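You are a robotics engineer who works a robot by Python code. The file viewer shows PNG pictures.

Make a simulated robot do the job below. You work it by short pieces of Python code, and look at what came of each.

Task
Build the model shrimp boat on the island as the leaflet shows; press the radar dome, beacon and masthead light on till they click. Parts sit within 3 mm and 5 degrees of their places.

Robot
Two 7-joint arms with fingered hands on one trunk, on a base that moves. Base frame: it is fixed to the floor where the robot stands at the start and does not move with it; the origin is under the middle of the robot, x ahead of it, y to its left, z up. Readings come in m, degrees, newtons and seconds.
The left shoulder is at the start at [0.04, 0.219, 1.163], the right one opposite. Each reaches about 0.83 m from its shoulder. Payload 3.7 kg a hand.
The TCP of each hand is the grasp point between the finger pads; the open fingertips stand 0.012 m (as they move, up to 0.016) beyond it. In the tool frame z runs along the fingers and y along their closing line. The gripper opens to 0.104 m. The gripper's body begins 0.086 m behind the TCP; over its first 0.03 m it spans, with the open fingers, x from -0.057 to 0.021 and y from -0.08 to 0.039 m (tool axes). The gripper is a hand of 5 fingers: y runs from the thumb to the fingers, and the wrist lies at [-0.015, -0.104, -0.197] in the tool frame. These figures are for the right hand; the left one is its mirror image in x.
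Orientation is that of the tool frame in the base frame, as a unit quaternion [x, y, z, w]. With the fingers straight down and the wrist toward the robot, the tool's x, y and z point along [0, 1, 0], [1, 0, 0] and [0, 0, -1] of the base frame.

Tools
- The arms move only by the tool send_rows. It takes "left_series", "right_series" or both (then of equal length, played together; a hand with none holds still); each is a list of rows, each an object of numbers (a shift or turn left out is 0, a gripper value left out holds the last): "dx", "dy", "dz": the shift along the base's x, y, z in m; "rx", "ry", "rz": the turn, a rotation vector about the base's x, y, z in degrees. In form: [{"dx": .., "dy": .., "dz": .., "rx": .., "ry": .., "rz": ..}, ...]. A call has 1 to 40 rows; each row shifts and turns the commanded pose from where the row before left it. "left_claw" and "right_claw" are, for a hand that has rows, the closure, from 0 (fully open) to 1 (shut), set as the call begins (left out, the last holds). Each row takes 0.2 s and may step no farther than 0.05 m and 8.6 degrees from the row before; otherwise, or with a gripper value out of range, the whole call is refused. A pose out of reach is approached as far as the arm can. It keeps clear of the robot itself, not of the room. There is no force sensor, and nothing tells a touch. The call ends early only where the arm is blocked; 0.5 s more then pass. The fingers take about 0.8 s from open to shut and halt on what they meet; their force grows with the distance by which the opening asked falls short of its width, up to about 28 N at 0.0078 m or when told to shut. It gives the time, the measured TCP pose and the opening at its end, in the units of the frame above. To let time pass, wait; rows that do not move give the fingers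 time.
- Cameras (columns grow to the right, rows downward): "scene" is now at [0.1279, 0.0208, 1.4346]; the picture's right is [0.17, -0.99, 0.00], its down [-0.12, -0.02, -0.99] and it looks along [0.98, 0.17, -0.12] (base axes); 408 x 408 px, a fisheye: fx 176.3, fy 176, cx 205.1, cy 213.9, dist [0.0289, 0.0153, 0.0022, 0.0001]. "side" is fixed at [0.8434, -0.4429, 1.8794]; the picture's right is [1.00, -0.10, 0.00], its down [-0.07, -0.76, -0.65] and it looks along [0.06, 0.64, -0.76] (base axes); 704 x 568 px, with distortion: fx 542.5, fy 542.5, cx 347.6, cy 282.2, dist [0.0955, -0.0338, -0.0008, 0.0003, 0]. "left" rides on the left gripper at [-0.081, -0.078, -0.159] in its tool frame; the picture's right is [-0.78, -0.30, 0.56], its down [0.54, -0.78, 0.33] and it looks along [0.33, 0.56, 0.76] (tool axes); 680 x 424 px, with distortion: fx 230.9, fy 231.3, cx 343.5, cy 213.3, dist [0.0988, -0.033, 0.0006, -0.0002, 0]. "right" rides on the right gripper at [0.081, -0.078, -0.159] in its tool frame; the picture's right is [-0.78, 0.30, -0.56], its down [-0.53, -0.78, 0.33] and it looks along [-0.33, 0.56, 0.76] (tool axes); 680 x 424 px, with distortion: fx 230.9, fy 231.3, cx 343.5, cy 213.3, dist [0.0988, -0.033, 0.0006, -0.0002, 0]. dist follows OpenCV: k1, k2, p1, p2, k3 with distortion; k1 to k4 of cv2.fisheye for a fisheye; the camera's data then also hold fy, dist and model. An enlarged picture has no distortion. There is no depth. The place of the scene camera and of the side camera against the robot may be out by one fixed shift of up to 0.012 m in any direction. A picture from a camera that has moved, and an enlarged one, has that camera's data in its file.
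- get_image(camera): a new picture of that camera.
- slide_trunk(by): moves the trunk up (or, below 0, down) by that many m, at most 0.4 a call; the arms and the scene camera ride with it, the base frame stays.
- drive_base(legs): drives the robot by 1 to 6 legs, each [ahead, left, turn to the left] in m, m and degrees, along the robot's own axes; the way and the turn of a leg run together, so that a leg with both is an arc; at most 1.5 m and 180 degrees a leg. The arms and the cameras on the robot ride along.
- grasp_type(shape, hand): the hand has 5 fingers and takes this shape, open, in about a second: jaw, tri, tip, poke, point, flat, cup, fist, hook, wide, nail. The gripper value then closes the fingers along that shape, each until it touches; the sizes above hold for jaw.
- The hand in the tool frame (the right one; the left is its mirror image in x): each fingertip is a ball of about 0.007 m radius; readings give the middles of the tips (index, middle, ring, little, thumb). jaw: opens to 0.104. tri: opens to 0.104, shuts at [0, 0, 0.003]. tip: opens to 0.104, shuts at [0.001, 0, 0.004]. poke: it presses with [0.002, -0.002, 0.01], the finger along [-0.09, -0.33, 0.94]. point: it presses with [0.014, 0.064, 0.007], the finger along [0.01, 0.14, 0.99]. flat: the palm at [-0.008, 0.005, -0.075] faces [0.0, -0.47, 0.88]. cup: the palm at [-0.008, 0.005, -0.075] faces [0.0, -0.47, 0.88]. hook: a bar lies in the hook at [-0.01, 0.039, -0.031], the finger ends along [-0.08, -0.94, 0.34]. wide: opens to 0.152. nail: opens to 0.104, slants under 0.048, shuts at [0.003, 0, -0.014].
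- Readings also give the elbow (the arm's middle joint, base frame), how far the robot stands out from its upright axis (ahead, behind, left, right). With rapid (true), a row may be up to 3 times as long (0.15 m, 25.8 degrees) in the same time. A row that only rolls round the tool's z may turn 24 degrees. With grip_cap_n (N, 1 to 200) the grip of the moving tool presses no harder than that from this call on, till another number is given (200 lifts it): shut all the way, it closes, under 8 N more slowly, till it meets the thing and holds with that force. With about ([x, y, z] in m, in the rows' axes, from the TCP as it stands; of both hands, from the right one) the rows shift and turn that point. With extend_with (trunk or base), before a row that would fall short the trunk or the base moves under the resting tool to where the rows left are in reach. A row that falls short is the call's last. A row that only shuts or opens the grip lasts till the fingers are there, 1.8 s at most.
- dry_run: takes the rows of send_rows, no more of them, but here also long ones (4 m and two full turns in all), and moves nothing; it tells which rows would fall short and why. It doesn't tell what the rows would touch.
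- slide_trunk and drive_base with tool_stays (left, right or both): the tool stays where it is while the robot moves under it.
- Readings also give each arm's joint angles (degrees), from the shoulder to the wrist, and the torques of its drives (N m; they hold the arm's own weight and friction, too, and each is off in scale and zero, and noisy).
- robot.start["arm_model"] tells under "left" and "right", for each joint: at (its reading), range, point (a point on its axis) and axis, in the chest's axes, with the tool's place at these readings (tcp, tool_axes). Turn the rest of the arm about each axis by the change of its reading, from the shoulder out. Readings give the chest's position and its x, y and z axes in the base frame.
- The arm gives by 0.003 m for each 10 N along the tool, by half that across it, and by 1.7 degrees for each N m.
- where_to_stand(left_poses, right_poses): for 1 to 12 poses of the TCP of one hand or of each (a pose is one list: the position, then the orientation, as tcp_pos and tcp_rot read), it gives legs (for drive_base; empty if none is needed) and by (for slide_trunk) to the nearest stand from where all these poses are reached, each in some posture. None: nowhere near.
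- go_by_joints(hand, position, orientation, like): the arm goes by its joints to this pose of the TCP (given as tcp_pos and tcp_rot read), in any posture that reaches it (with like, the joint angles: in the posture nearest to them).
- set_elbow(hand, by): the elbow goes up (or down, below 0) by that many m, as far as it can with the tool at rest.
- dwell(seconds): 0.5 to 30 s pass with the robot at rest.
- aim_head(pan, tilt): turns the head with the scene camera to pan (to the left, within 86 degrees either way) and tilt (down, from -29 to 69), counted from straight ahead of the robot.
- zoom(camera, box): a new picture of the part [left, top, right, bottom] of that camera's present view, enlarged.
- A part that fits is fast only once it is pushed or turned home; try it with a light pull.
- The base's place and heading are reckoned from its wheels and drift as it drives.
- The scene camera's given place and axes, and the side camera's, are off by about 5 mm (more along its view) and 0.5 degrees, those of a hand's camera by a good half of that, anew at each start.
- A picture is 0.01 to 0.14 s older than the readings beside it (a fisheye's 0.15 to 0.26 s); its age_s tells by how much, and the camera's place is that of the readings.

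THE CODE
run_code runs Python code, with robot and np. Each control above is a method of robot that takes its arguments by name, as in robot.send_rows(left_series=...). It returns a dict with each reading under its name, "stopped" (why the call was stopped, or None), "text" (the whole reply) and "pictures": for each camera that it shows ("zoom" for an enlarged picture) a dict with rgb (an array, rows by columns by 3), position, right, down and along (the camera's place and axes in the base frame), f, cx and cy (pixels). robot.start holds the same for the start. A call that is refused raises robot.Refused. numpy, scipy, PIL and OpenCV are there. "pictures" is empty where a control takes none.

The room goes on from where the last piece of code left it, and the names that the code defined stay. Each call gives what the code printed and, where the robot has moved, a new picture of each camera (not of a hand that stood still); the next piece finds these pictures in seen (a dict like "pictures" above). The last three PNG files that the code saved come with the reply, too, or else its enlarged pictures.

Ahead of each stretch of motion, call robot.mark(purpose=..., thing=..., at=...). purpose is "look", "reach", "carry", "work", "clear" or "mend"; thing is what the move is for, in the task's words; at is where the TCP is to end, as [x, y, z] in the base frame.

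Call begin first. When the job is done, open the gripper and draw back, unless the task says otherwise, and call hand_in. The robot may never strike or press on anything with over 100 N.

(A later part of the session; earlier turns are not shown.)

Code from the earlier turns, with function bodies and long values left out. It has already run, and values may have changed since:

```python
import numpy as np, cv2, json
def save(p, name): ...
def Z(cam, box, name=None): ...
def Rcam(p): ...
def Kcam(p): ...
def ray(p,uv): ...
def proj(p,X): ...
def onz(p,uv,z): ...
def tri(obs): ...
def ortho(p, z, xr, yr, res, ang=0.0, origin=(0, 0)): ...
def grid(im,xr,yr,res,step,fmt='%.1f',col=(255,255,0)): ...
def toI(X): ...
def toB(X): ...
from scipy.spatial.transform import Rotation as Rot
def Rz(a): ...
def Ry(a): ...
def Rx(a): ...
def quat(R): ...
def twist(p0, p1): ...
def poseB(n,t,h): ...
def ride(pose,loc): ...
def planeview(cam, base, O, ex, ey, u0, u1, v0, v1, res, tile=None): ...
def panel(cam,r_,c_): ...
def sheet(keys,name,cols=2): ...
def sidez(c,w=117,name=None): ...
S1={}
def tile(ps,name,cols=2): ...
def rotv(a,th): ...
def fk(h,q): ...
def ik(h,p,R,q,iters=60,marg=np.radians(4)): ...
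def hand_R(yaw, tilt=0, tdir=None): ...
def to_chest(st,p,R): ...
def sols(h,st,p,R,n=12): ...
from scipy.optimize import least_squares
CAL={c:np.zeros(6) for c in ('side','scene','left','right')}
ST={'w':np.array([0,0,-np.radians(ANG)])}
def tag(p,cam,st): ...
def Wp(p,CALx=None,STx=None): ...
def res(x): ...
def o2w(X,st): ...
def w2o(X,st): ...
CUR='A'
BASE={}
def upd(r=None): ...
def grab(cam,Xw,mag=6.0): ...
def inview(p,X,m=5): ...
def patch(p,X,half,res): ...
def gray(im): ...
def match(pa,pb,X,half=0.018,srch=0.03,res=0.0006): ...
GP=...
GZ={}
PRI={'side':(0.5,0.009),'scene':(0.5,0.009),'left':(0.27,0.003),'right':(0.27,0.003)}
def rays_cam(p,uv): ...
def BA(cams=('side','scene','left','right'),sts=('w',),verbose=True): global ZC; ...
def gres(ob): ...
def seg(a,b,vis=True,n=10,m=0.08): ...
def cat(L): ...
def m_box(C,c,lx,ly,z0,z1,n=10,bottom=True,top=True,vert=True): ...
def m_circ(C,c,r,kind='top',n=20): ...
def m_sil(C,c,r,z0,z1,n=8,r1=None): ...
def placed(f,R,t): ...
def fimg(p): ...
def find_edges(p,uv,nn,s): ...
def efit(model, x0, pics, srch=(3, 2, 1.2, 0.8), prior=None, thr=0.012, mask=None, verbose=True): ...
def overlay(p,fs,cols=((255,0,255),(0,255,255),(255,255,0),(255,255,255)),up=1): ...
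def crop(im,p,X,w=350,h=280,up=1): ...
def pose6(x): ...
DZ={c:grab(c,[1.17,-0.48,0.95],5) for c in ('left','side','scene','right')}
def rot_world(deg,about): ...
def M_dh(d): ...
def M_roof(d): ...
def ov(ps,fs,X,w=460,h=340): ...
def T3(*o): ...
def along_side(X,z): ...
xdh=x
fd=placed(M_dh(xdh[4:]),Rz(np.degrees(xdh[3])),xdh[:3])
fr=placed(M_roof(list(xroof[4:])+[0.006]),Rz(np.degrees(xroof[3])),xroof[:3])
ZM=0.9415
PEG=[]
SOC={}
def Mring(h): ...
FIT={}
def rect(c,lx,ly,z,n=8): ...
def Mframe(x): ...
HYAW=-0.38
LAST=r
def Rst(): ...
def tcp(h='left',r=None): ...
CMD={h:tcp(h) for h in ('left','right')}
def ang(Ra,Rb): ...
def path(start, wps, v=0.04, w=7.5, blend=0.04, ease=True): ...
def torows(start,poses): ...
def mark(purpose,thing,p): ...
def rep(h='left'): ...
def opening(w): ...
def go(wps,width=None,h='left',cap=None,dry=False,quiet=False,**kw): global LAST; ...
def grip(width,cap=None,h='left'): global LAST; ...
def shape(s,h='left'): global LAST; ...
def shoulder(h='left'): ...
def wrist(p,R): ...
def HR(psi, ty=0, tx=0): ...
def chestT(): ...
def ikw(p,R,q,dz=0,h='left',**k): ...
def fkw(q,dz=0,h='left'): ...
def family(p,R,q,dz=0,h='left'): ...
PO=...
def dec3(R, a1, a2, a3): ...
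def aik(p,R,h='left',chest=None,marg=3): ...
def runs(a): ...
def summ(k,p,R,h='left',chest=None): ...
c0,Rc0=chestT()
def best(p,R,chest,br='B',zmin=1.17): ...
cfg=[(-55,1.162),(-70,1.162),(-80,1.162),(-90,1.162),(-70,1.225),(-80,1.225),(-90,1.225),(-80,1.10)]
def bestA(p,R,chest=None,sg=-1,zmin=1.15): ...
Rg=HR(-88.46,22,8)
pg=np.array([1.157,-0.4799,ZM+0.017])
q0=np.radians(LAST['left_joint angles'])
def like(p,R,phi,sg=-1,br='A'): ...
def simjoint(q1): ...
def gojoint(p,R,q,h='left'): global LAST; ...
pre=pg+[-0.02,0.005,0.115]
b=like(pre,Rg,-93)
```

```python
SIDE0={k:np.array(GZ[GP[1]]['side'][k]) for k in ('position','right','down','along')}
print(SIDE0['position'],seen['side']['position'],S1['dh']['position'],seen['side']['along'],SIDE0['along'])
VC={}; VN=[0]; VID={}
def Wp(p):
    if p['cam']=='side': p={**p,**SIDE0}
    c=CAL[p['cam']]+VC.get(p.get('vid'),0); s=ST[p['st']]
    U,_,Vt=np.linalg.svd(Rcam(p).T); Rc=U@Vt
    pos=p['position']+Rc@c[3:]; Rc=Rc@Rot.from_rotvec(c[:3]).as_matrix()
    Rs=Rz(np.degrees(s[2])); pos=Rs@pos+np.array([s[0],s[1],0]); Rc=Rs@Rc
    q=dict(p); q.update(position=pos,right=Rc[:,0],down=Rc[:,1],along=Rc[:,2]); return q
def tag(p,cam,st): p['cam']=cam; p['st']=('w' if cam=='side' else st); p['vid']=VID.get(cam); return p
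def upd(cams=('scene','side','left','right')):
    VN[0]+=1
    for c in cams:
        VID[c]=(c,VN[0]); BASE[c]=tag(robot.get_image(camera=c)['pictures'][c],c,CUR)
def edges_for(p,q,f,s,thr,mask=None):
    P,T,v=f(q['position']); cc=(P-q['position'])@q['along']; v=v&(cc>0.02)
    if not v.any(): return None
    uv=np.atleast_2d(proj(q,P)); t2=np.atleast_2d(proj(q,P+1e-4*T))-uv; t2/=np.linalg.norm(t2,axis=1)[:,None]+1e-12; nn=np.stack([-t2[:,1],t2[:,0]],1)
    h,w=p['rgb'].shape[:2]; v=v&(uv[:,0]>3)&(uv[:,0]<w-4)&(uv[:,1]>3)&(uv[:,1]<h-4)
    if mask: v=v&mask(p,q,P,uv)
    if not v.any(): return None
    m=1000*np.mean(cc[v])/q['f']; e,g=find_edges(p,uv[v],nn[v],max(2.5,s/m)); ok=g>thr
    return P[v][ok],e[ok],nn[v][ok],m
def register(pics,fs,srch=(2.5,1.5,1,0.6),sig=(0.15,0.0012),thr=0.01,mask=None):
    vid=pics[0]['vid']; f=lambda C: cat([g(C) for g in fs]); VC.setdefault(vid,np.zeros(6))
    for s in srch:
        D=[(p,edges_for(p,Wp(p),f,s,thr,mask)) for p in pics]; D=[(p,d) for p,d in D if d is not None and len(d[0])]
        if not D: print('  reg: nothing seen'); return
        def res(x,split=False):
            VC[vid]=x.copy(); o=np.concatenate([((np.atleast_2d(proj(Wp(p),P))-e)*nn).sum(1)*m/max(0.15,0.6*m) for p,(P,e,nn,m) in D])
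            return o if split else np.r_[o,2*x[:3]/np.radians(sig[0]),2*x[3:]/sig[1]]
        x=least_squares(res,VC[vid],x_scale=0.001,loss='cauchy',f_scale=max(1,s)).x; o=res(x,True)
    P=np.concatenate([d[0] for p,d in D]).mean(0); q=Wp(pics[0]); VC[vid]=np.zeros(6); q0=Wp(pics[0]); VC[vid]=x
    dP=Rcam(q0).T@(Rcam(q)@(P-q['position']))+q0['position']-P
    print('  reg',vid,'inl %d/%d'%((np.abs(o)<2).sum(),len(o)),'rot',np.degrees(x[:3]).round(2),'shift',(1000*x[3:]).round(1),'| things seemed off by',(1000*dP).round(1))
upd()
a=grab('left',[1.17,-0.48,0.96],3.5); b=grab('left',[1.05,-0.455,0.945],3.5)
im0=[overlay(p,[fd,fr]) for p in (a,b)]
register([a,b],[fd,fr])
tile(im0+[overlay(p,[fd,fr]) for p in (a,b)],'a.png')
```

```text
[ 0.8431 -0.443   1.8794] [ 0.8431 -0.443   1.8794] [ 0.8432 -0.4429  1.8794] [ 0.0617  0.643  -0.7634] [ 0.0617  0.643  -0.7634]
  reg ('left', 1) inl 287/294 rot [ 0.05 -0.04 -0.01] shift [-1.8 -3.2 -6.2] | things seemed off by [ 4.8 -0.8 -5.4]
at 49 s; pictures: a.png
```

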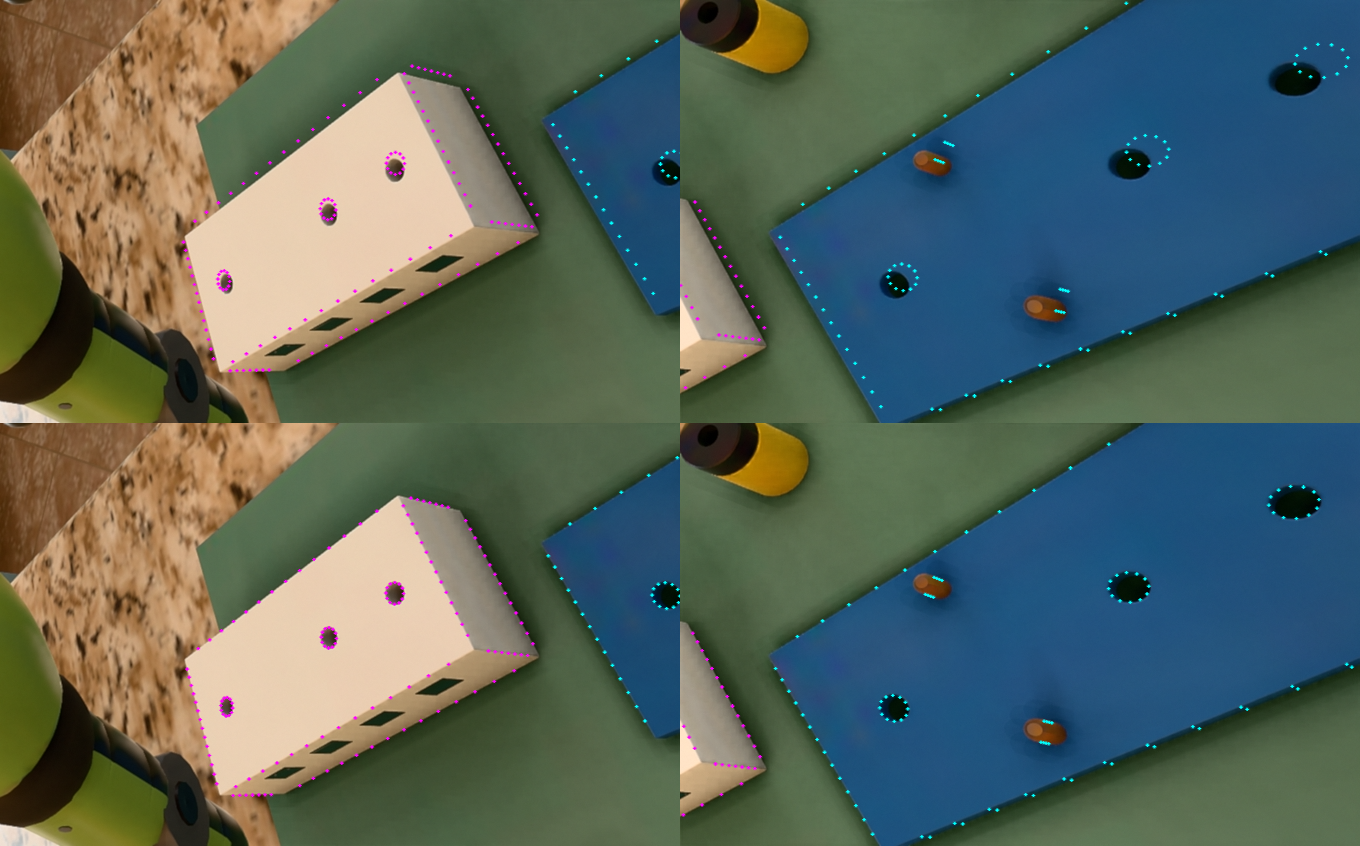

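```python
VP={}; HE=[]
def camR(p): U,_,Vt=np.linalg.svd(Rcam(p).T); return U@Vt
def _keep(p,vid,poi):
    q=Wp(p); VP[vid]=(q['position'].copy(),Rcam(q).T.copy()); HE.append(dict(cam=p['cam'],st=p['st'],vid=vid,pos=np.array(p['position']),R=camR(p),poi=np.array(poi)))
_keep(a,a['vid'],[1.1,-0.47,0.95])
for c in ('left','right','scene'): _keep(DZ[c],(c,0),[0.95,-0.4,0.97])
_q=Wp(DZ['side']); VP['side']=(_q['position'].copy(),Rcam(_q).T.copy())
SC=np.zeros(4)   # scale-1, z shift, tilt x, tilt y
PIV=np.array([0.9,-0.2,1.0])
def Rst(st=None): return Rot.from_rotvec([SC[2],SC[3],0]).as_matrix()@Rz(np.degrees(ST[st or CUR][2]))
def o2w(X,st):
    s=ST[st]; Y=Rz(np.degrees(s[2]))@np.array(X,float)+np.array([s[0],s[1],0])
    return PIV+(1+SC[0])*(Rot.from_rotvec([SC[2],SC[3],0]).as_matrix()@(Y-PIV))+[0,0,SC[1]]
def w2o(X,st):
    s=ST[st]; Y=PIV+Rot.from_rotvec([SC[2],SC[3],0]).as_matrix().T@(np.array(X,float)-[0,0,SC[1]]-PIV)/(1+SC[0])
    return Rz(-np.degrees(s[2]))@(Y-np.array([s[0],s[1],0]))
def nominal(cam,st,pos,Rc):
    c=CAL[cam]; return o2w(pos+Rc@c[3:],st),Rst(st)@Rc@Rot.from_rotvec(c[:3]).as_matrix()
def Wp(p):
    k='side' if p['cam']=='side' else p.get('vid',(p['cam'],0))
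    pos,Rc=VP[k] if k in VP else nominal(p['cam'],p['st'],p['position'],camR(p))
    q=dict(p); q.update(position=pos,right=Rc[:,0],down=Rc[:,1],along=Rc[:,2]); return q
def torows(start,poses):
    rows=[]; p0,R0=start; Ri=Rst().T
    for p,R in poses:
        d=Ri@(p-p0)/(1+SC[0]); w=Ri@np.degrees(Rot.from_matrix(R@R0.T).as_rotvec())
        rows.append(dict(dx=float(d[0]),dy=float(d[1]),dz=float(d[2]),rx=float(w[0]),ry=float(w[1]),rz=float(w[2]))); p0,R0=p,R
    return rows
def he_err(h):
    pos,Rc=nominal(h['cam'],h['st'],h['pos'],h['R']); P,R=VP[h['vid']]
    return pos+Rc@(R.T@(h['poi']-P))-h['poi'],Rot.from_matrix(Rc@R.T).as_rotvec()
def handeye(verbose=True):
    keep={h:(w2o(CMD[h][0],CUR),Rst().T@CMD[h][1]) for h in CMD}
    cams=('left','right','scene'); sts=sorted({h['st'] for h in HE})
    def res(x):
        SC[:]=x[:4]
        for i,c in enumerate(cams): CAL[c]=x[4+6*i:10+6*i].copy()
        for i,s in enumerate(sts): ST[s]=x[22+3*i:25+3*i].copy()
        o=[SC[:1]/0.02,SC[2:]/np.radians(0.3)]
        for h in HE: e,w=he_err(h); k=h.get('k',1); o+=[k*e/0.0008,k*w/np.radians(0.15)]
        for c in cams: o+=[CAL[c][:3]/np.radians(PRI[c][0]),CAL[c][3:]/PRI[c][1]]
        return np.concatenate(o)
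    x=least_squares(res,np.concatenate([SC]+[CAL[c] for c in cams]+[ST[s] for s in sts]),x_scale=0.001,loss='soft_l1',f_scale=2).x; res(x)
    for h in CMD: CMD[h]=(o2w(keep[h][0],CUR),Rst()@keep[h][1])
    if verbose:
        print('scale %.4f dz %.1f tilt'%(1+SC[0],1000*SC[1]),np.degrees(SC[2:]).round(2),'left',np.degrees(CAL['left'][:3]).round(2),(1000*CAL['left'][3:]).round(1),'scene',np.degrees(CAL['scene'][:3]).round(2),(1000*CAL['scene'][3:]).round(1))
        for h in HE[-int(verbose) if verbose>1 else 0:]: e,w=he_err(h); print('  ',h['vid'],(1000*e).round(1),np.degrees(w).round(2))
def register(pics,fs,srch=(2.5,1.5,1,0.6),sig=(0.15,0.0012),thr=0.01,mask=None,keep=True):
    p0=pics[0]; vid=p0['vid']; f=lambda C: cat([g(C) for g in fs]); pos0,R0=nominal(p0['cam'],p0['st'],p0['position'],camR(p0)); x=np.zeros(6)
    def setx(x): VP[vid]=(pos0+R0@x[3:],R0@Rot.from_rotvec(x[:3]).as_matrix())
    setx(x)
    for s in srch:
        D=[(p,edges_for(p,Wp(p),f,s,thr,mask)) for p in pics]; D=[(p,d) for p,d in D if d is not None and len(d[0])]
        if not D: print('  reg: nothing seen'); return
        def res(x,split=False):
            setx(x); o=np.concatenate([((np.atleast_2d(proj(Wp(p),P))-e)*nn).sum(1)*m/max(0.15,0.6*m) for p,(P,e,nn,m) in D])
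            return o if split else np.r_[o,2*x[:3]/np.radians(sig[0]),2*x[3:]/sig[1]]
        x=least_squares(res,x,x_scale=0.001,loss='cauchy',f_scale=max(1,s)).x; o=res(x,True)
    P=np.concatenate([d[0] for p,d in D]).mean(0); h=dict(cam=p0['cam'],st=p0['st'],vid=vid,pos=np.array(p0['position']),R=camR(p0),poi=P)
    HE[:]=[k for k in HE if k['vid']!=vid]
    if keep: HE.append(h)
    e,w=he_err(h); print('  reg',vid,'inl %d/%d'%((np.abs(o)<2).sum(),len(o)),'things seemed off by',(1000*e).round(1),'rot',np.degrees(w).round(2)); return e
handeye(); rep()
```

```text
scale 0.9809 dz 7.8 tilt [-0.02  0.05] left [0.25 0.05 0.05] [-2.3 -0.5  0.6] scene [-0.06 -0.21  0.12] [-6.8  4.1  4.4]
   ('left', 1) [ 0.2 -0.3 -0.2] [ 0.01 -0.02  0.05]
   ('left', 0) [-0.4  0.2  0.3] [-0.01 -0.04  0.02]
   ('right', 0) [ 0.2  0.2 -0.1] [-0.    0.02 -0.05]
   ('scene', 0) [ 0.  -0.1  0. ] [-0.    0.01  0.01]
t 48.5 stopped None | tcp [ 1.1284 -0.471   1.0804] err mm [-0.   0.9  0.6] deg [0.01 0.17 0.15] | w 0.1035 | q [99, 55, -87, 46, 106, -55, -54] elbow [ 0.846 -0.166  1.198] chest z 1.1628
at 49 s; pictures: none, as the robot has not moved
```

```python
import inspect
_aik=aik
def aik(p,R,h='left',chest=None,marg=3):
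    c,Rc=chest or chestT(); return _aik(c+(np.array(p)-c)/(1+SC[0]),R,h,(c,Rc),marg)
UP=np.array([0,0,1.])
Rg=HR(-88.46,23,9); pg=np.array([1.153,-0.4800,ZM+0.0175]); summ('pick',pg,Rg)
Rp=Rz(88.08)@Rg
DHC=np.array([0.8774,-0.3665,1.0245]); off=pg-xdh[:3]; pp=DHC+Rz(88.08)@off; print(pp); summ('place',pp,Rp); summ('hover',pp+0.083*UP,Rp)
go([(pg+[-0.006,0,0.04],Rg),(pg,Rg,0.02),(pg+[-0.01,0,0.08],Rg),(np.array([1.0,-0.43,pp[2]+0.1]),Rz(45)@Rg),(pp+0.1*UP,Rp),(pp,Rp)],dry=True)
```

```text
pick        d=0.597 | A+ -120..-45 33..114 | A- -120..-60 33..120
[ 0.8772 -0.3934  1.0423]
place       d=0.378 | A+ -69..-51 | A- -69..-51 | B+ -69..-51 | B- -69..-51
hover       d=0.396 | A+ -63..-48 | A- -63..-48 | B+ -63..-54 | B- -63..-54
23 every row is in reach
left
at 49 s; pictures: scene, side
```

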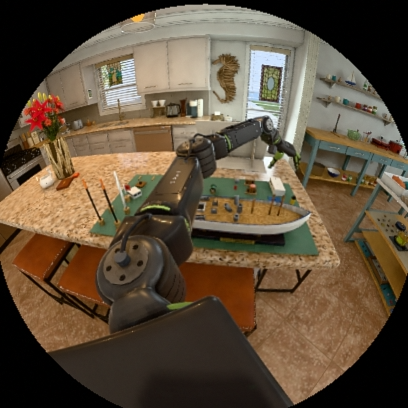

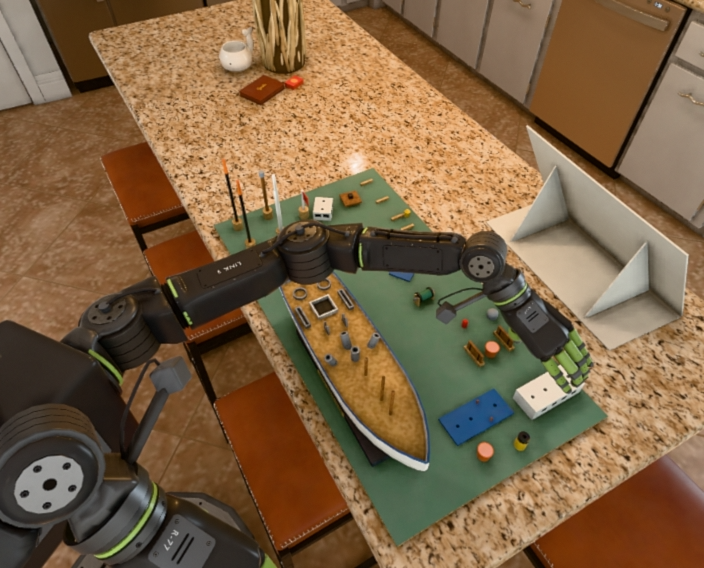

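```python
Rg=HR(-88.46,23,6); pg=np.array([1.150,-0.4800,ZM+0.0185]); summ('pick',pg,Rg)
wp=[(pg+[-0.005,0,0.04],Rg,0.03),(pg,Rg,0.014)]
r=go(wp,dry=True)
if 'every row' in r['text']:
    mark('reach','deckhouse',pg); go(wp,width=0.074); upd()
    a=grab('left',pg,2.5); b=grab('side',pg); c=grab('scene',pg); tile([a,b,c],'a.png')
    print(LAST['left_fingertips'])
```

```text
pick        d=0.597 | A+ -120..-45 33..117 | A- -120..-54 33..120
8 every row is in reach
left 
t 50.5 stopped None | tcp [ 1.1502 -0.4815  0.9609] err mm [ 0.2 -1.5  0.9] deg [-0.01  0.1  -0.04] | w 0.0768 | q [83, 49, -81, 35, 110, -46, -67] elbow [ 0.846 -0.196  1.145] chest z 1.1628
[[-0.0068, 0.0442, 0.0036], [0.0108, 0.0435, 0.0037], [0.0267, 0.045, 0.0007], [0.0434, 0.0463, -0.0134], [-0.0001, -0.0459, 0.0037]]
at 51 s; pictures: scene, left, side, a.png
```

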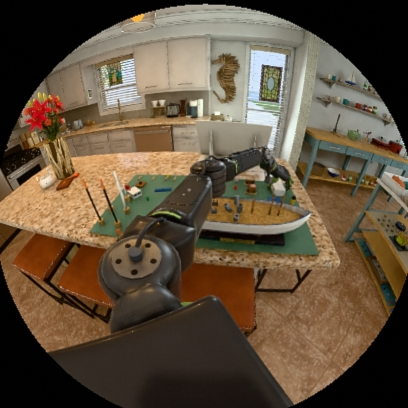

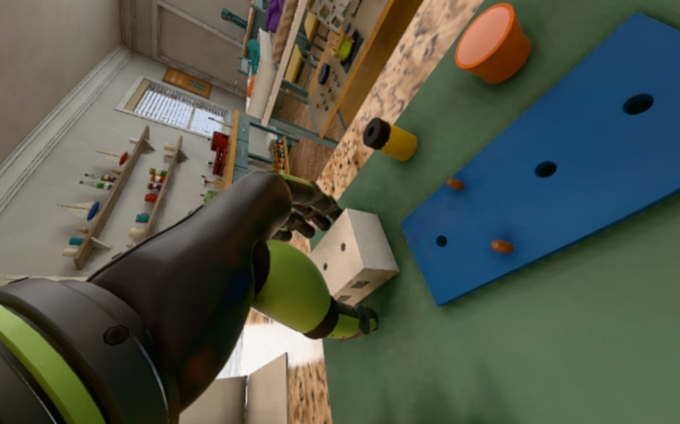

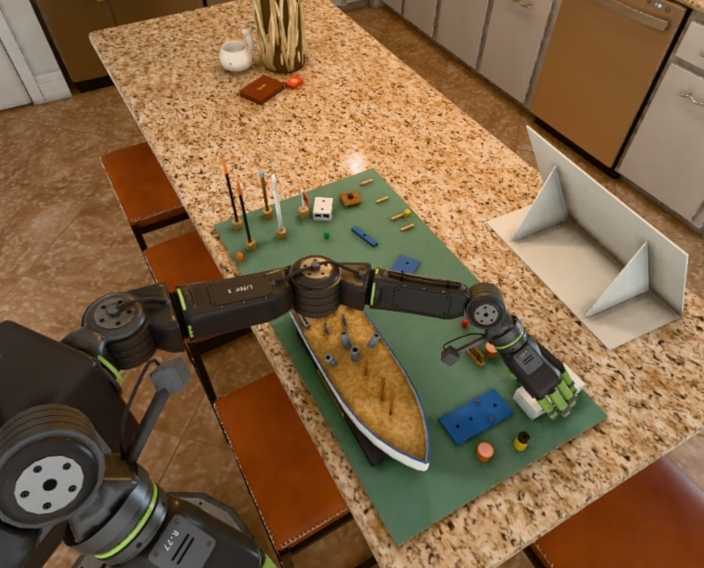

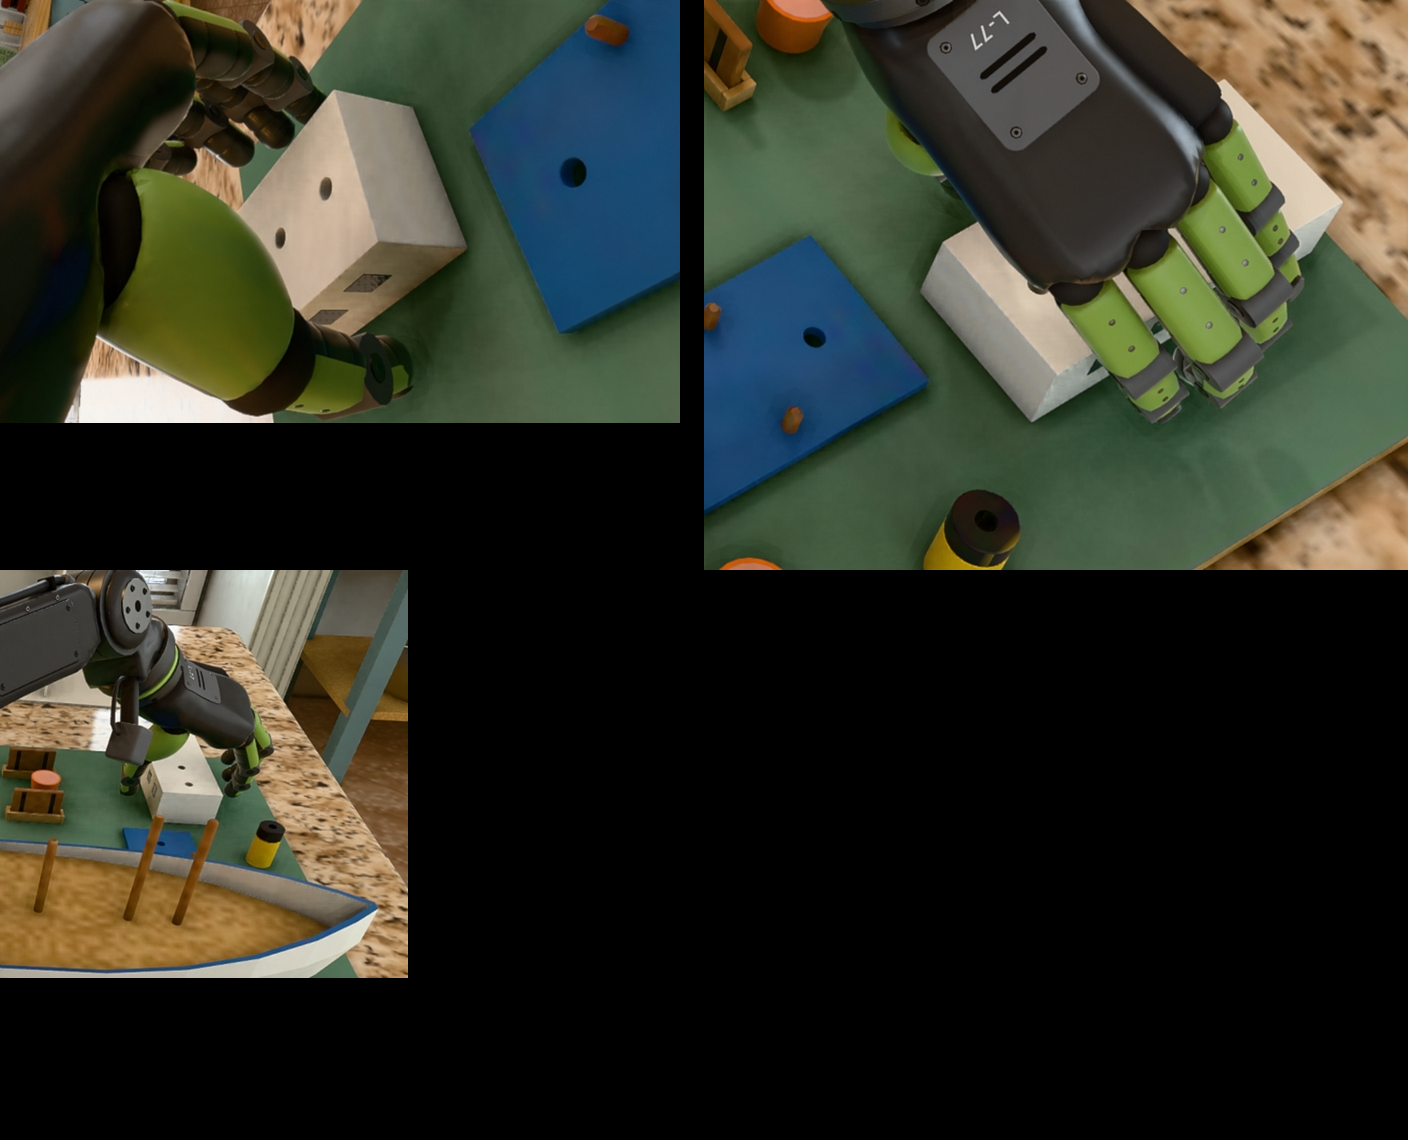

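```python
def hand_caps(r=None,h='left',pose=None,tips=None):
    r=r or LAST; T=np.array(r[h+'_fingertips']) if tips is None else np.array(tips); p,R=pose or tcp(h,r); C=[]
    for i,kx in enumerate((-0.009,0.010,0.028,0.044)):
        K=np.array([kx,0.025,-0.074 if i<3 else -0.078]); d=T[i]-K; Lf=0.088 if i<3 else 0.072; n=np.array([0,d[2],-d[1]]); n/=np.linalg.norm(n)
        M=K+0.5*d+n*min(0.025,np.sqrt(max(Lf**2-d@d,0))/2*0.8); C+=[(K,M,0.010),(M,T[i],0.009)]
    B=np.array([-0.002,-0.050,-0.085]); M=T[4]+np.array([0,-0.012,-0.035]) if T[4][1]>-0.04 else B+0.55*(T[4]-B)
    M=B+0.58*(T[4]-B)+np.array([0,-0.004,0]); C+=[(B,B+0.6*(M-B),0.019),(M,T[4],0.010),(B,M,0.012)]
    for x in (-0.003,0.018,0.039): C.append((np.array([x,0.018,-0.09]),np.array([0.015+(x-0.018)*0.7,-0.045,-0.118]),0.02))
    C+=[(np.array([0.015,-0.05,-0.125]),np.array([0.015,-0.104,-0.197]),0.04),(np.array([-0.081,-0.078,-0.165]),np.array([-0.085,-0.088,-0.178]),0.022)]
    s=1+SC[0]; return [(p+s*R@a,p+s*R@b,rr) for a,b,rr in C]
def arm_caps(r=None,h='left'):
    r=r or LAST; p,R=tcp(h,r); el=o2w(r[h+'_elbow'],CUR); return [(shoulder(h),el,0.05),(el,wrist(p,R),0.042)]
def seg_dist(P0,P1,a,b):
    # distance between segments P0-P1 (N) and a-b
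    d1=P1-P0; d2=b-a; r=P0-a; A=(d1*d1).sum(-1); E=d2@d2+1e-12; F=r@d2; Cc=(d1*r).sum(-1); Bb=d1@d2; den=A*E-Bb*Bb
    s=np.clip((Bb*F-Cc*E)/np.maximum(den,1e-12),0,1); t=np.clip((Bb*s+F)/E,0,1); s=np.clip((Bb*t-Cc)/np.maximum(A,1e-12),0,1)
    return np.linalg.norm(P0+s[...,None]*d1-(a+t[...,None]*d2),axis=-1)
def hmask(extra=(),pad=0.001):
    caps=hand_caps(); arm=arm_caps(); extra=list(extra)
    def m(p,q,P,uv):
        ok=np.ones(len(P),bool); C=np.tile(q['position'],(len(P),1))
        for a,b,rr in (caps[:-1] if p['cam']=='left' else caps+arm)+extra: ok&=seg_dist(P,C,np.array(a),np.array(b))>rr+pad
        return ok
    return m
def showmask(p,m):
    q=Wp(p); h,w=p['rgb'].shape[:2]; U,V=np.meshgrid(np.arange(0,w,6),np.arange(0,h,6)); D=np.stack([(U-q['cx'])/q['f'],(V-q['cy'])/q['f'],np.ones(U.shape)],-1).reshape(-1,3)@Rcam(q)
    ok=m(p,q,q['position']+2*D,None); im=p['rgb'].astype(np.uint8).copy()
    for u,v in zip(U.ravel()[~ok],V.ravel()[~ok]): im[v:v+2,u:u+2]=(255,0,0)
    return im
m=hmask(); d=grab('left',[1.06,-0.455,0.945],2.5)
register([a,d],[fd,fr],mask=m); register([c],[fd]+[(lambda x:(lambda C: m_sil(C,x[:2],x[3],1.03,x[2]-0.004,14)))(x) for x in PEG],mask=m)
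tile([showmask(a,m),showmask(b,m)[:423],showmask(c,m),overlay(a,[fd,fr])],'a.png')
```

```text
reg ('left', 2) inl 272/272 things seemed off by [-1.4  0.2  1.7] rot [-0.02 -0.16  0.12]
  reg ('scene', 2) inl 169/170 things seemed off by [-0.6 -1.1 -0.1] rot [0.06 0.02 0.04]
at 51 s; pictures: a.png
```

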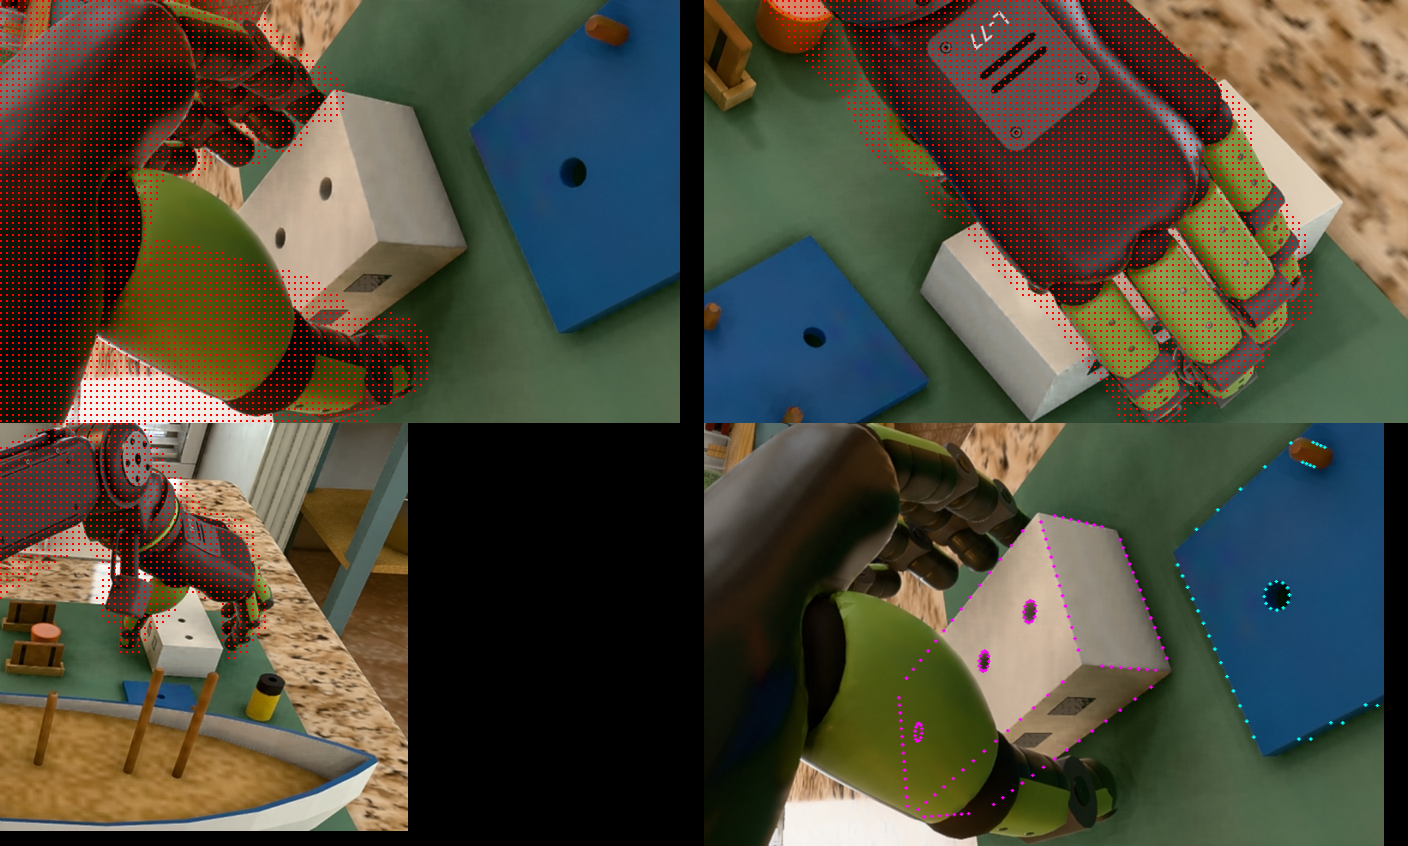

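```python
def hand_caps(r=None,h='left',pose=None,tips=None):
    r=r or LAST; T=np.array(r[h+'_fingertips']) if tips is None else np.array(tips); p,R=pose or tcp(h,r); C=[]
    for i,kx in enumerate((-0.009,0.010,0.028,0.044)):
        K=np.array([kx,0.027,-0.074 if i<3 else -0.078]); d=T[i]-K; Lf=0.090 if i<3 else 0.074; n=np.array([0,d[2],-d[1]]); n/=np.linalg.norm(n)
        M=K+0.5*d+n*min(0.028,np.sqrt(max(Lf**2-d@d,0))/2*0.85); C+=[(K,M,0.010),(M,T[i],0.0085)]
    B=np.array([-0.001,-0.028,-0.092]); M=B+0.62*(T[4]-B)+np.array([0,-0.006,0]); C+=[(B,B+0.55*(M-B),0.0185),(M,T[4],0.009),(B,M,0.0115)]
    for x in (-0.003,0.018,0.039): C.append((np.array([x,0.018,-0.09]),np.array([0.015+(x-0.018)*0.7,-0.045,-0.118]),0.02))
    C+=[(np.array([0.015,-0.05,-0.125]),np.array([0.015,-0.104,-0.197]),0.04),(np.array([-0.081,-0.078,-0.165]),np.array([-0.085,-0.088,-0.178]),0.022)]
    s=1+SC[0]; return [(p+s*R@a,p+s*R@b,rr) for a,b,rr in C]
handeye(3)
mark('reach','deckhouse',CMD['left'][0]); grip(0.043,cap=16)
upd(); m=hmask()
a=grab('left',pg+[-0.01,0,0],3); d=grab('left',[1.06,-0.455,0.945],2.5); b=grab('side',pg); c=grab('scene',pg)
FP=[(lambda x:(lambda C: m_sil(C,x[:2],x[3],1.03,x[2]-0.004,14)))(x) for x in PEG]
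register([d,a],[fr],mask=m,keep=False); register([c],FP,mask=m,keep=False)
DH=M_dh(xdh[4:])
def fitpose(f,R,t,pics,srch=(3,2,1.2,0.8),mask=None,sig=(0.004,4.0),thr=0.012):
    M=lambda x: placed(f,Rot.from_rotvec(x[3:]).as_matrix()@R,t+x[:3])
    sr=np.radians(np.broadcast_to(sig[1],3)); x=efit(M,np.zeros(6),pics,srch=srch,mask=mask,prior=list(np.broadcast_to(sig[0],3))+list(sr),thr=thr)
    R2=Rot.from_rotvec(x[3:]).as_matrix()@R; print('  pose',t+x[:3],'moved',(1000*x[:3]).round(1),np.degrees(x[3:]).round(2),'| yaw %.2f'%np.degrees(np.arctan2(R2[1,0],R2[0,0])),'up',np.degrees(R2[:2,2]).round(2)); return R2,t+x[:3]
Rd,td=fitpose(DH,Rz(np.degrees(xdh[3])),xdh[:3],[a,b,c],mask=m)
tile([overlay(p,[placed(DH,Rd,td)])[:423] for p in (a,b)],'a.png')
```

```text
scale 0.9850 dz 6.3 tilt [0.   0.04] left [0.29 0.11 0.  ] [-2.6 -0.8  0.7] scene [-0.08 -0.18  0.06] [-6.4  3.   5.7]
   ('scene', 0) [0.3 0.5 0.1] [-0.04 -0.   -0.  ]
   ('left', 2) [-0.5  0.1  0.5] [-0.01 -0.1   0.08]
   ('scene', 2) [-0.3 -0.6 -0. ] [0.03 0.01 0.03]
t 52.0 stopped None | tcp [ 1.1517 -0.4816  0.9593] err mm [ 0.2 -1.5  1.1] deg [ 0.09 -0.02 -0.01] | w 0.0449 | q [83, 49, -81, 35, 110, -46, -67] elbow [ 0.846 -0.189  1.143] chest z 1.1628
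tips [[-0.0059, 0.0299, 0.0041], [0.0106, 0.0304, 0.004], [0.0281, 0.0291, 0.0], [0.0418, 0.0252, -0.0127], [-0.0013, -0.0317, 0.0032]]
  reg ('left', 3) inl 119/119 things seemed off by [-0.5  0.   0.4] rot [ 0.13 -0.11  0.1 ]
  reg ('scene', 3) inl 82/84 things seemed off by [-0.6 -0.6 -0.2] rot [ 0.02  0.02 -0.06]
  fit: [('left', 61, 64, 0.05), ('side', 66, 70, 0.05), ('scene', 70, 73, 0.28)]
  pose [ 1.1796 -0.4768  0.9414] moved [-0.3  2.5  0.2] [-0.12  0.   -0.01] | yaw -178.47 up [0.   0.12]
at 52 s; pictures: scene, left, side, a.png
```

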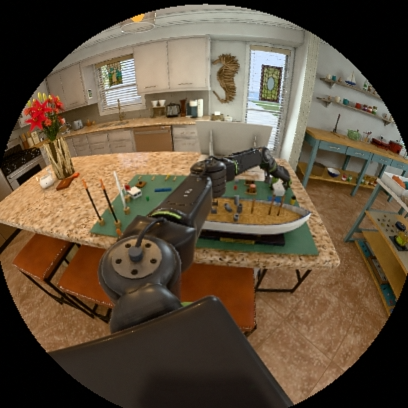

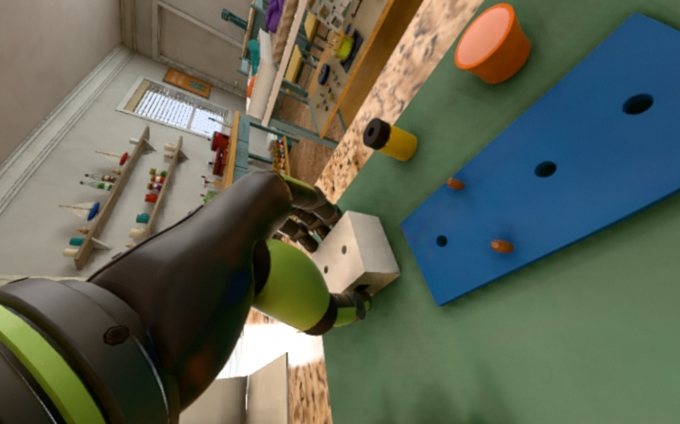

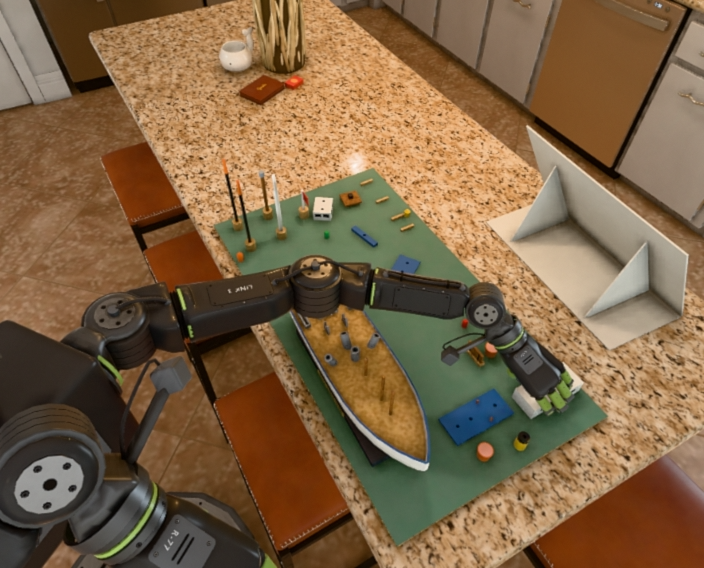

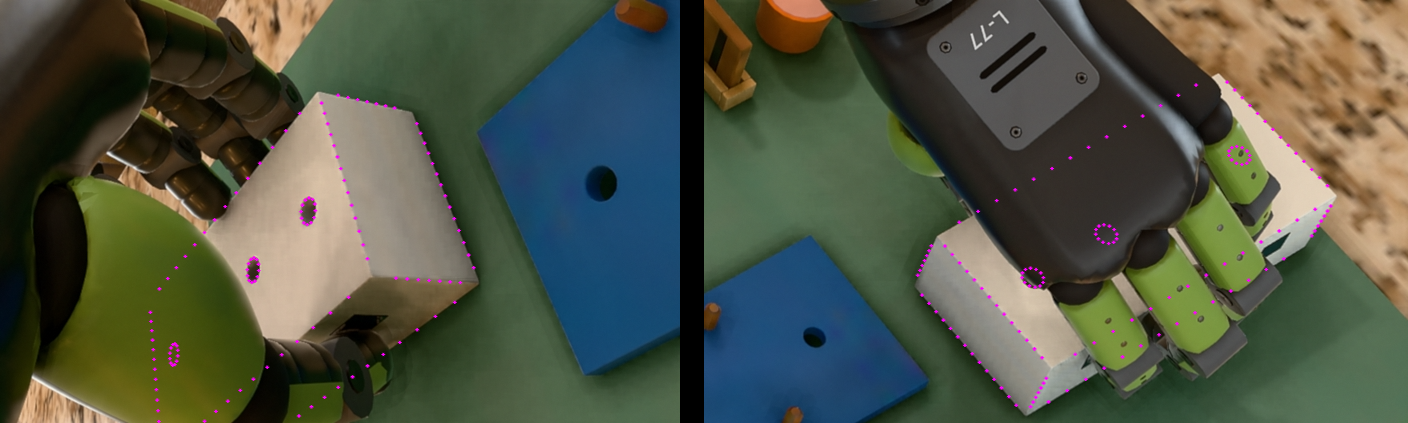

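```python
HELD={}
def hold(R,t):
    p,Rh=CMD['left']; HELD['R']=Rh.T@R; HELD['t']=Rh.T@(t-p)
def held():
    p,Rh=CMD['left']; return Rh@HELD['R'],p+Rh@HELD['t']
def for_part(R,t):
    Rh=R@HELD['R'].T; return np.array(t)-Rh@HELD['t'],Rh
hold(Rd,td)
RB=Rz(-90+HYAW)   # part x toward the bow
ph,Rh=for_part(RB,[DHC[0],DHC[1],1.1008+0.007]); p0,R0=CMD['left']
wp=[(p0+[0,0,0.025],R0,0.02),(p0+[-0.025,0.005,0.10],Rz(8)@R0),(np.array([1.0,-0.43,ph[2]+0.02]),Rz(48)@R0),(ph+[0.01,0,0.02],Rh),(ph,Rh,0.012)]
r=go(wp,dry=True)
if 'every row' in r['text']:
    mark('carry','deckhouse',for_part(RB,DHC)[0]); go(wp); upd()
    X=np.array([0.877,-0.385,1.105]); a=grab('left',X,2.5); b=grab('side',X); c=grab('scene',X)
    tile([overlay(p,[placed(DH,*held())]+FP)[:570] for p in (a,b,c)],'a.png')
```

```text
18 every row is in reach
left 
t 56.1 stopped None | tcp [ 0.8789 -0.3942  1.1264] err mm [-1.   0.5  1.8] deg [-0.14  0.03 -0.  ] | w 0.0455 | q [135, 44, -124, 105, 81, -112, 91] elbow [ 0.807 -0.172  1.327] chest z 1.1627
at 56 s; pictures: scene, left, side, a.png
```

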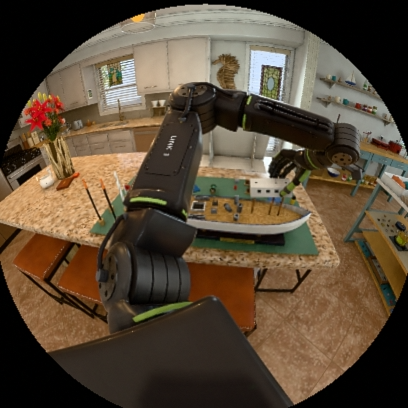

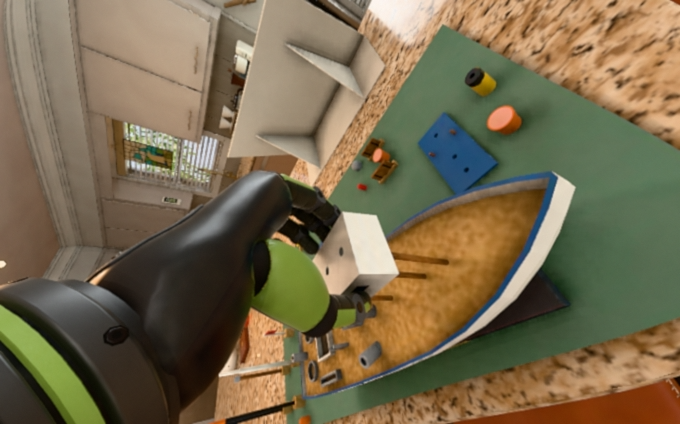

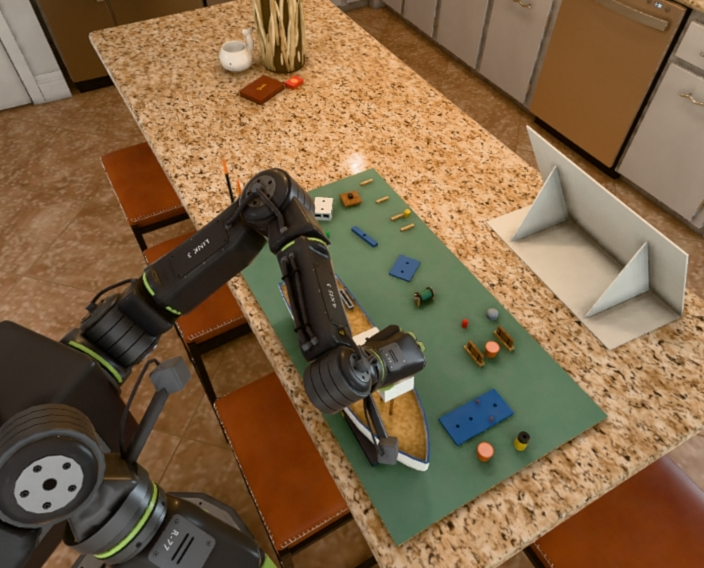

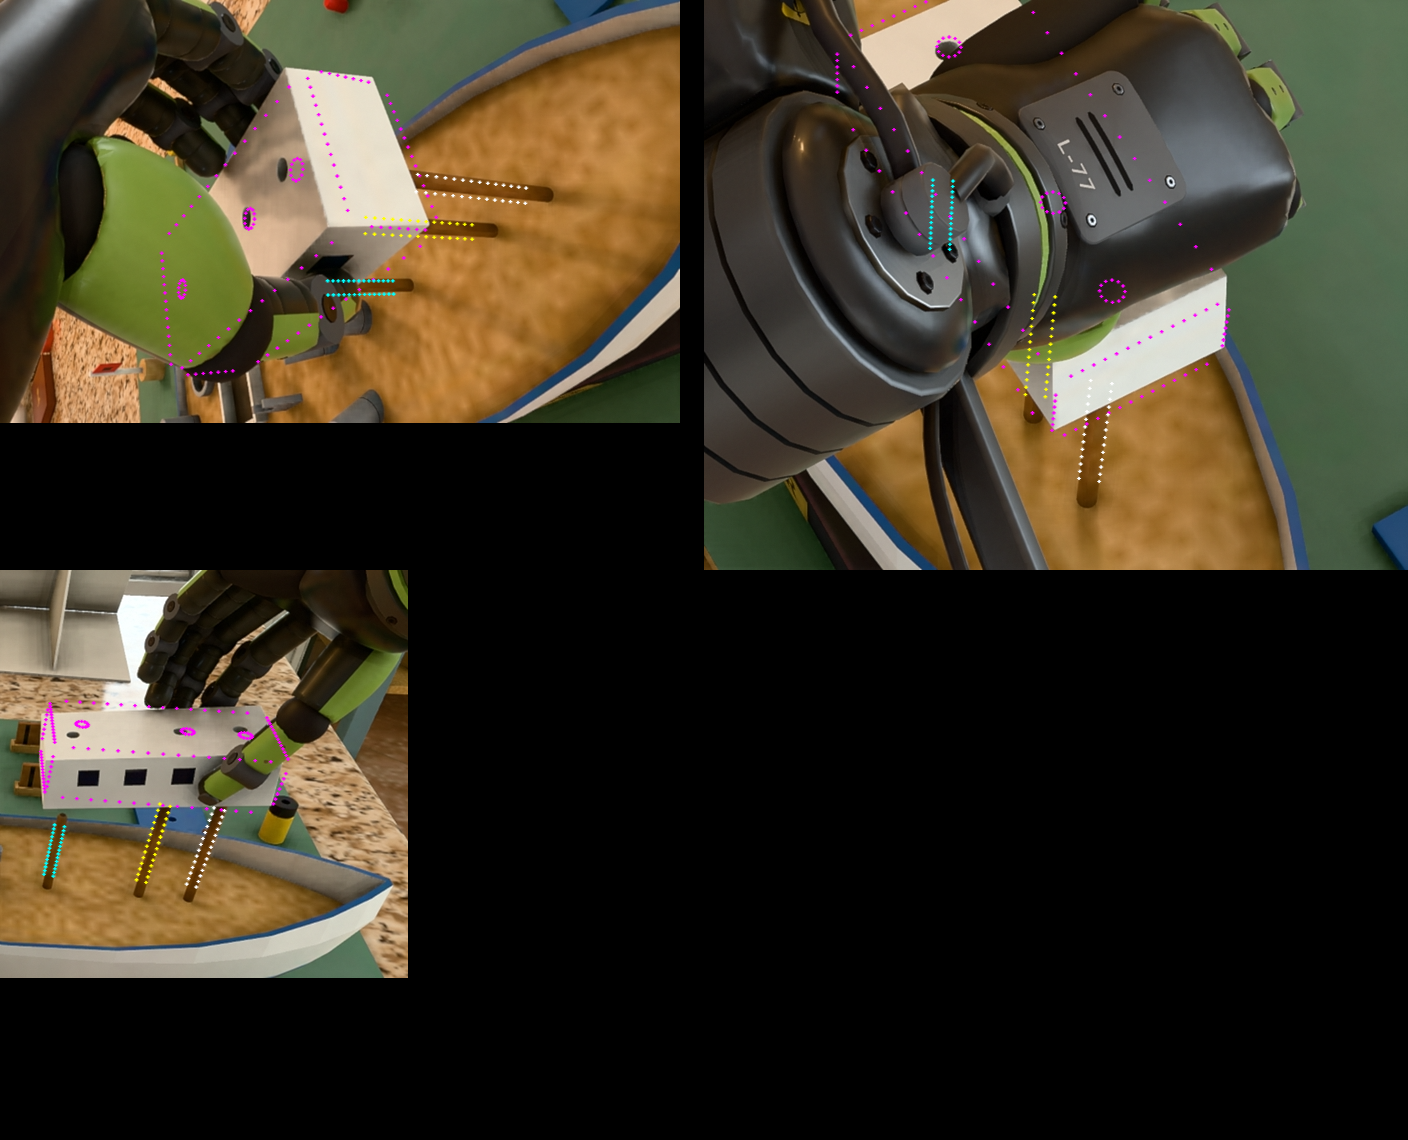

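```python
ZD=1.0245
def Msoc(x): return placed(lambda C: cat([m_circ(C,(0,0,0),x[5],'top',16),m_circ(C,(0,0,0),x[6],'hole',12),m_sil(C,(0,0),x[5],-0.018,-0.001,5)]),Rot.from_rotvec([x[3],x[4],0]).as_matrix(),x[:3])
FS=[Msoc(SOC[k]) for k in SOC]; FK=[Mframe(FIT[k]) for k in ('coam','slotS','slotP')]
def boxmask(R,t,lo,hi):
    lo=np.array(lo); hi=np.array(hi)
    def m(p,q,P,uv):
        A=(P-t)@R; B=(q['position']-t)@R; D=B-A; D[np.abs(D)<1e-9]=1e-9; t0=(lo-A)/D; t1=(hi-A)/D
        return ~(np.maximum(np.minimum(t0,t1).max(1),0)<np.minimum(np.maximum(t0,t1).min(1),1))
    return m
def both(*ms): return lambda p,q,P,uv: np.logical_and.reduce([m(p,q,P,uv) for m in ms])
R1,t1=held(); piv=CMD['left'][0]+[0,0,-0.003]; dR=Rx(-5); R1=dR@R1; t1=piv+dR@(t1-piv)
m=hmask(); mb=both(m,boxmask(R1,t1,[-0.061,-0.029,-0.003],[0.061,0.029,0.034]))
a=grab('left',[0.877,-0.41,1.12],3.5); a2=grab('left',[0.877,-0.37,1.04],4); a3=grab('left',[1.04,-0.455,0.945],5); c2=grab('scene',[0.877,-0.3,1.04]); c=grab('scene',[0.877,-0.37,1.11])
register([a2,a3,a],FP+[fr]+FS[2:3],mask=mb); register([c,c2],FP+FS,mask=mb)
b2=grab('side',[0.877,-0.33,1.14])
Rd,td=fitpose(DH,R1,t1,[a,b,b2,c],mask=m,srch=(4,3,2,1.2,0.8))
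tile([overlay(p,[placed(DH,Rd,td)]+FP)[:423] for p in (a,b,c,a2)],'a.png')
```

```text
reg ('left', 4) inl 184/192 things seemed off by [-0.1 -2.5  0.9] rot [-0.18 -0.09 -0.09]
  reg ('scene', 4) inl 317/330 things seemed off by [-0.9 -0.3  1.1] rot [-0.04 -0.01  0.02]
  fit: [('left', 56, 61, 0.11), ('side', 18, 33, 0.19), ('side', 23, 23, 0.05), ('scene', 107, 115, 0.24)]
  pose [ 0.8791 -0.3664  1.105 ] moved [ 1.7  1.4 -0.4] [-2.27 -0.37 -0.42] | yaw -90.84 up [-0.32  7.25]
at 56 s; pictures: a.png
```

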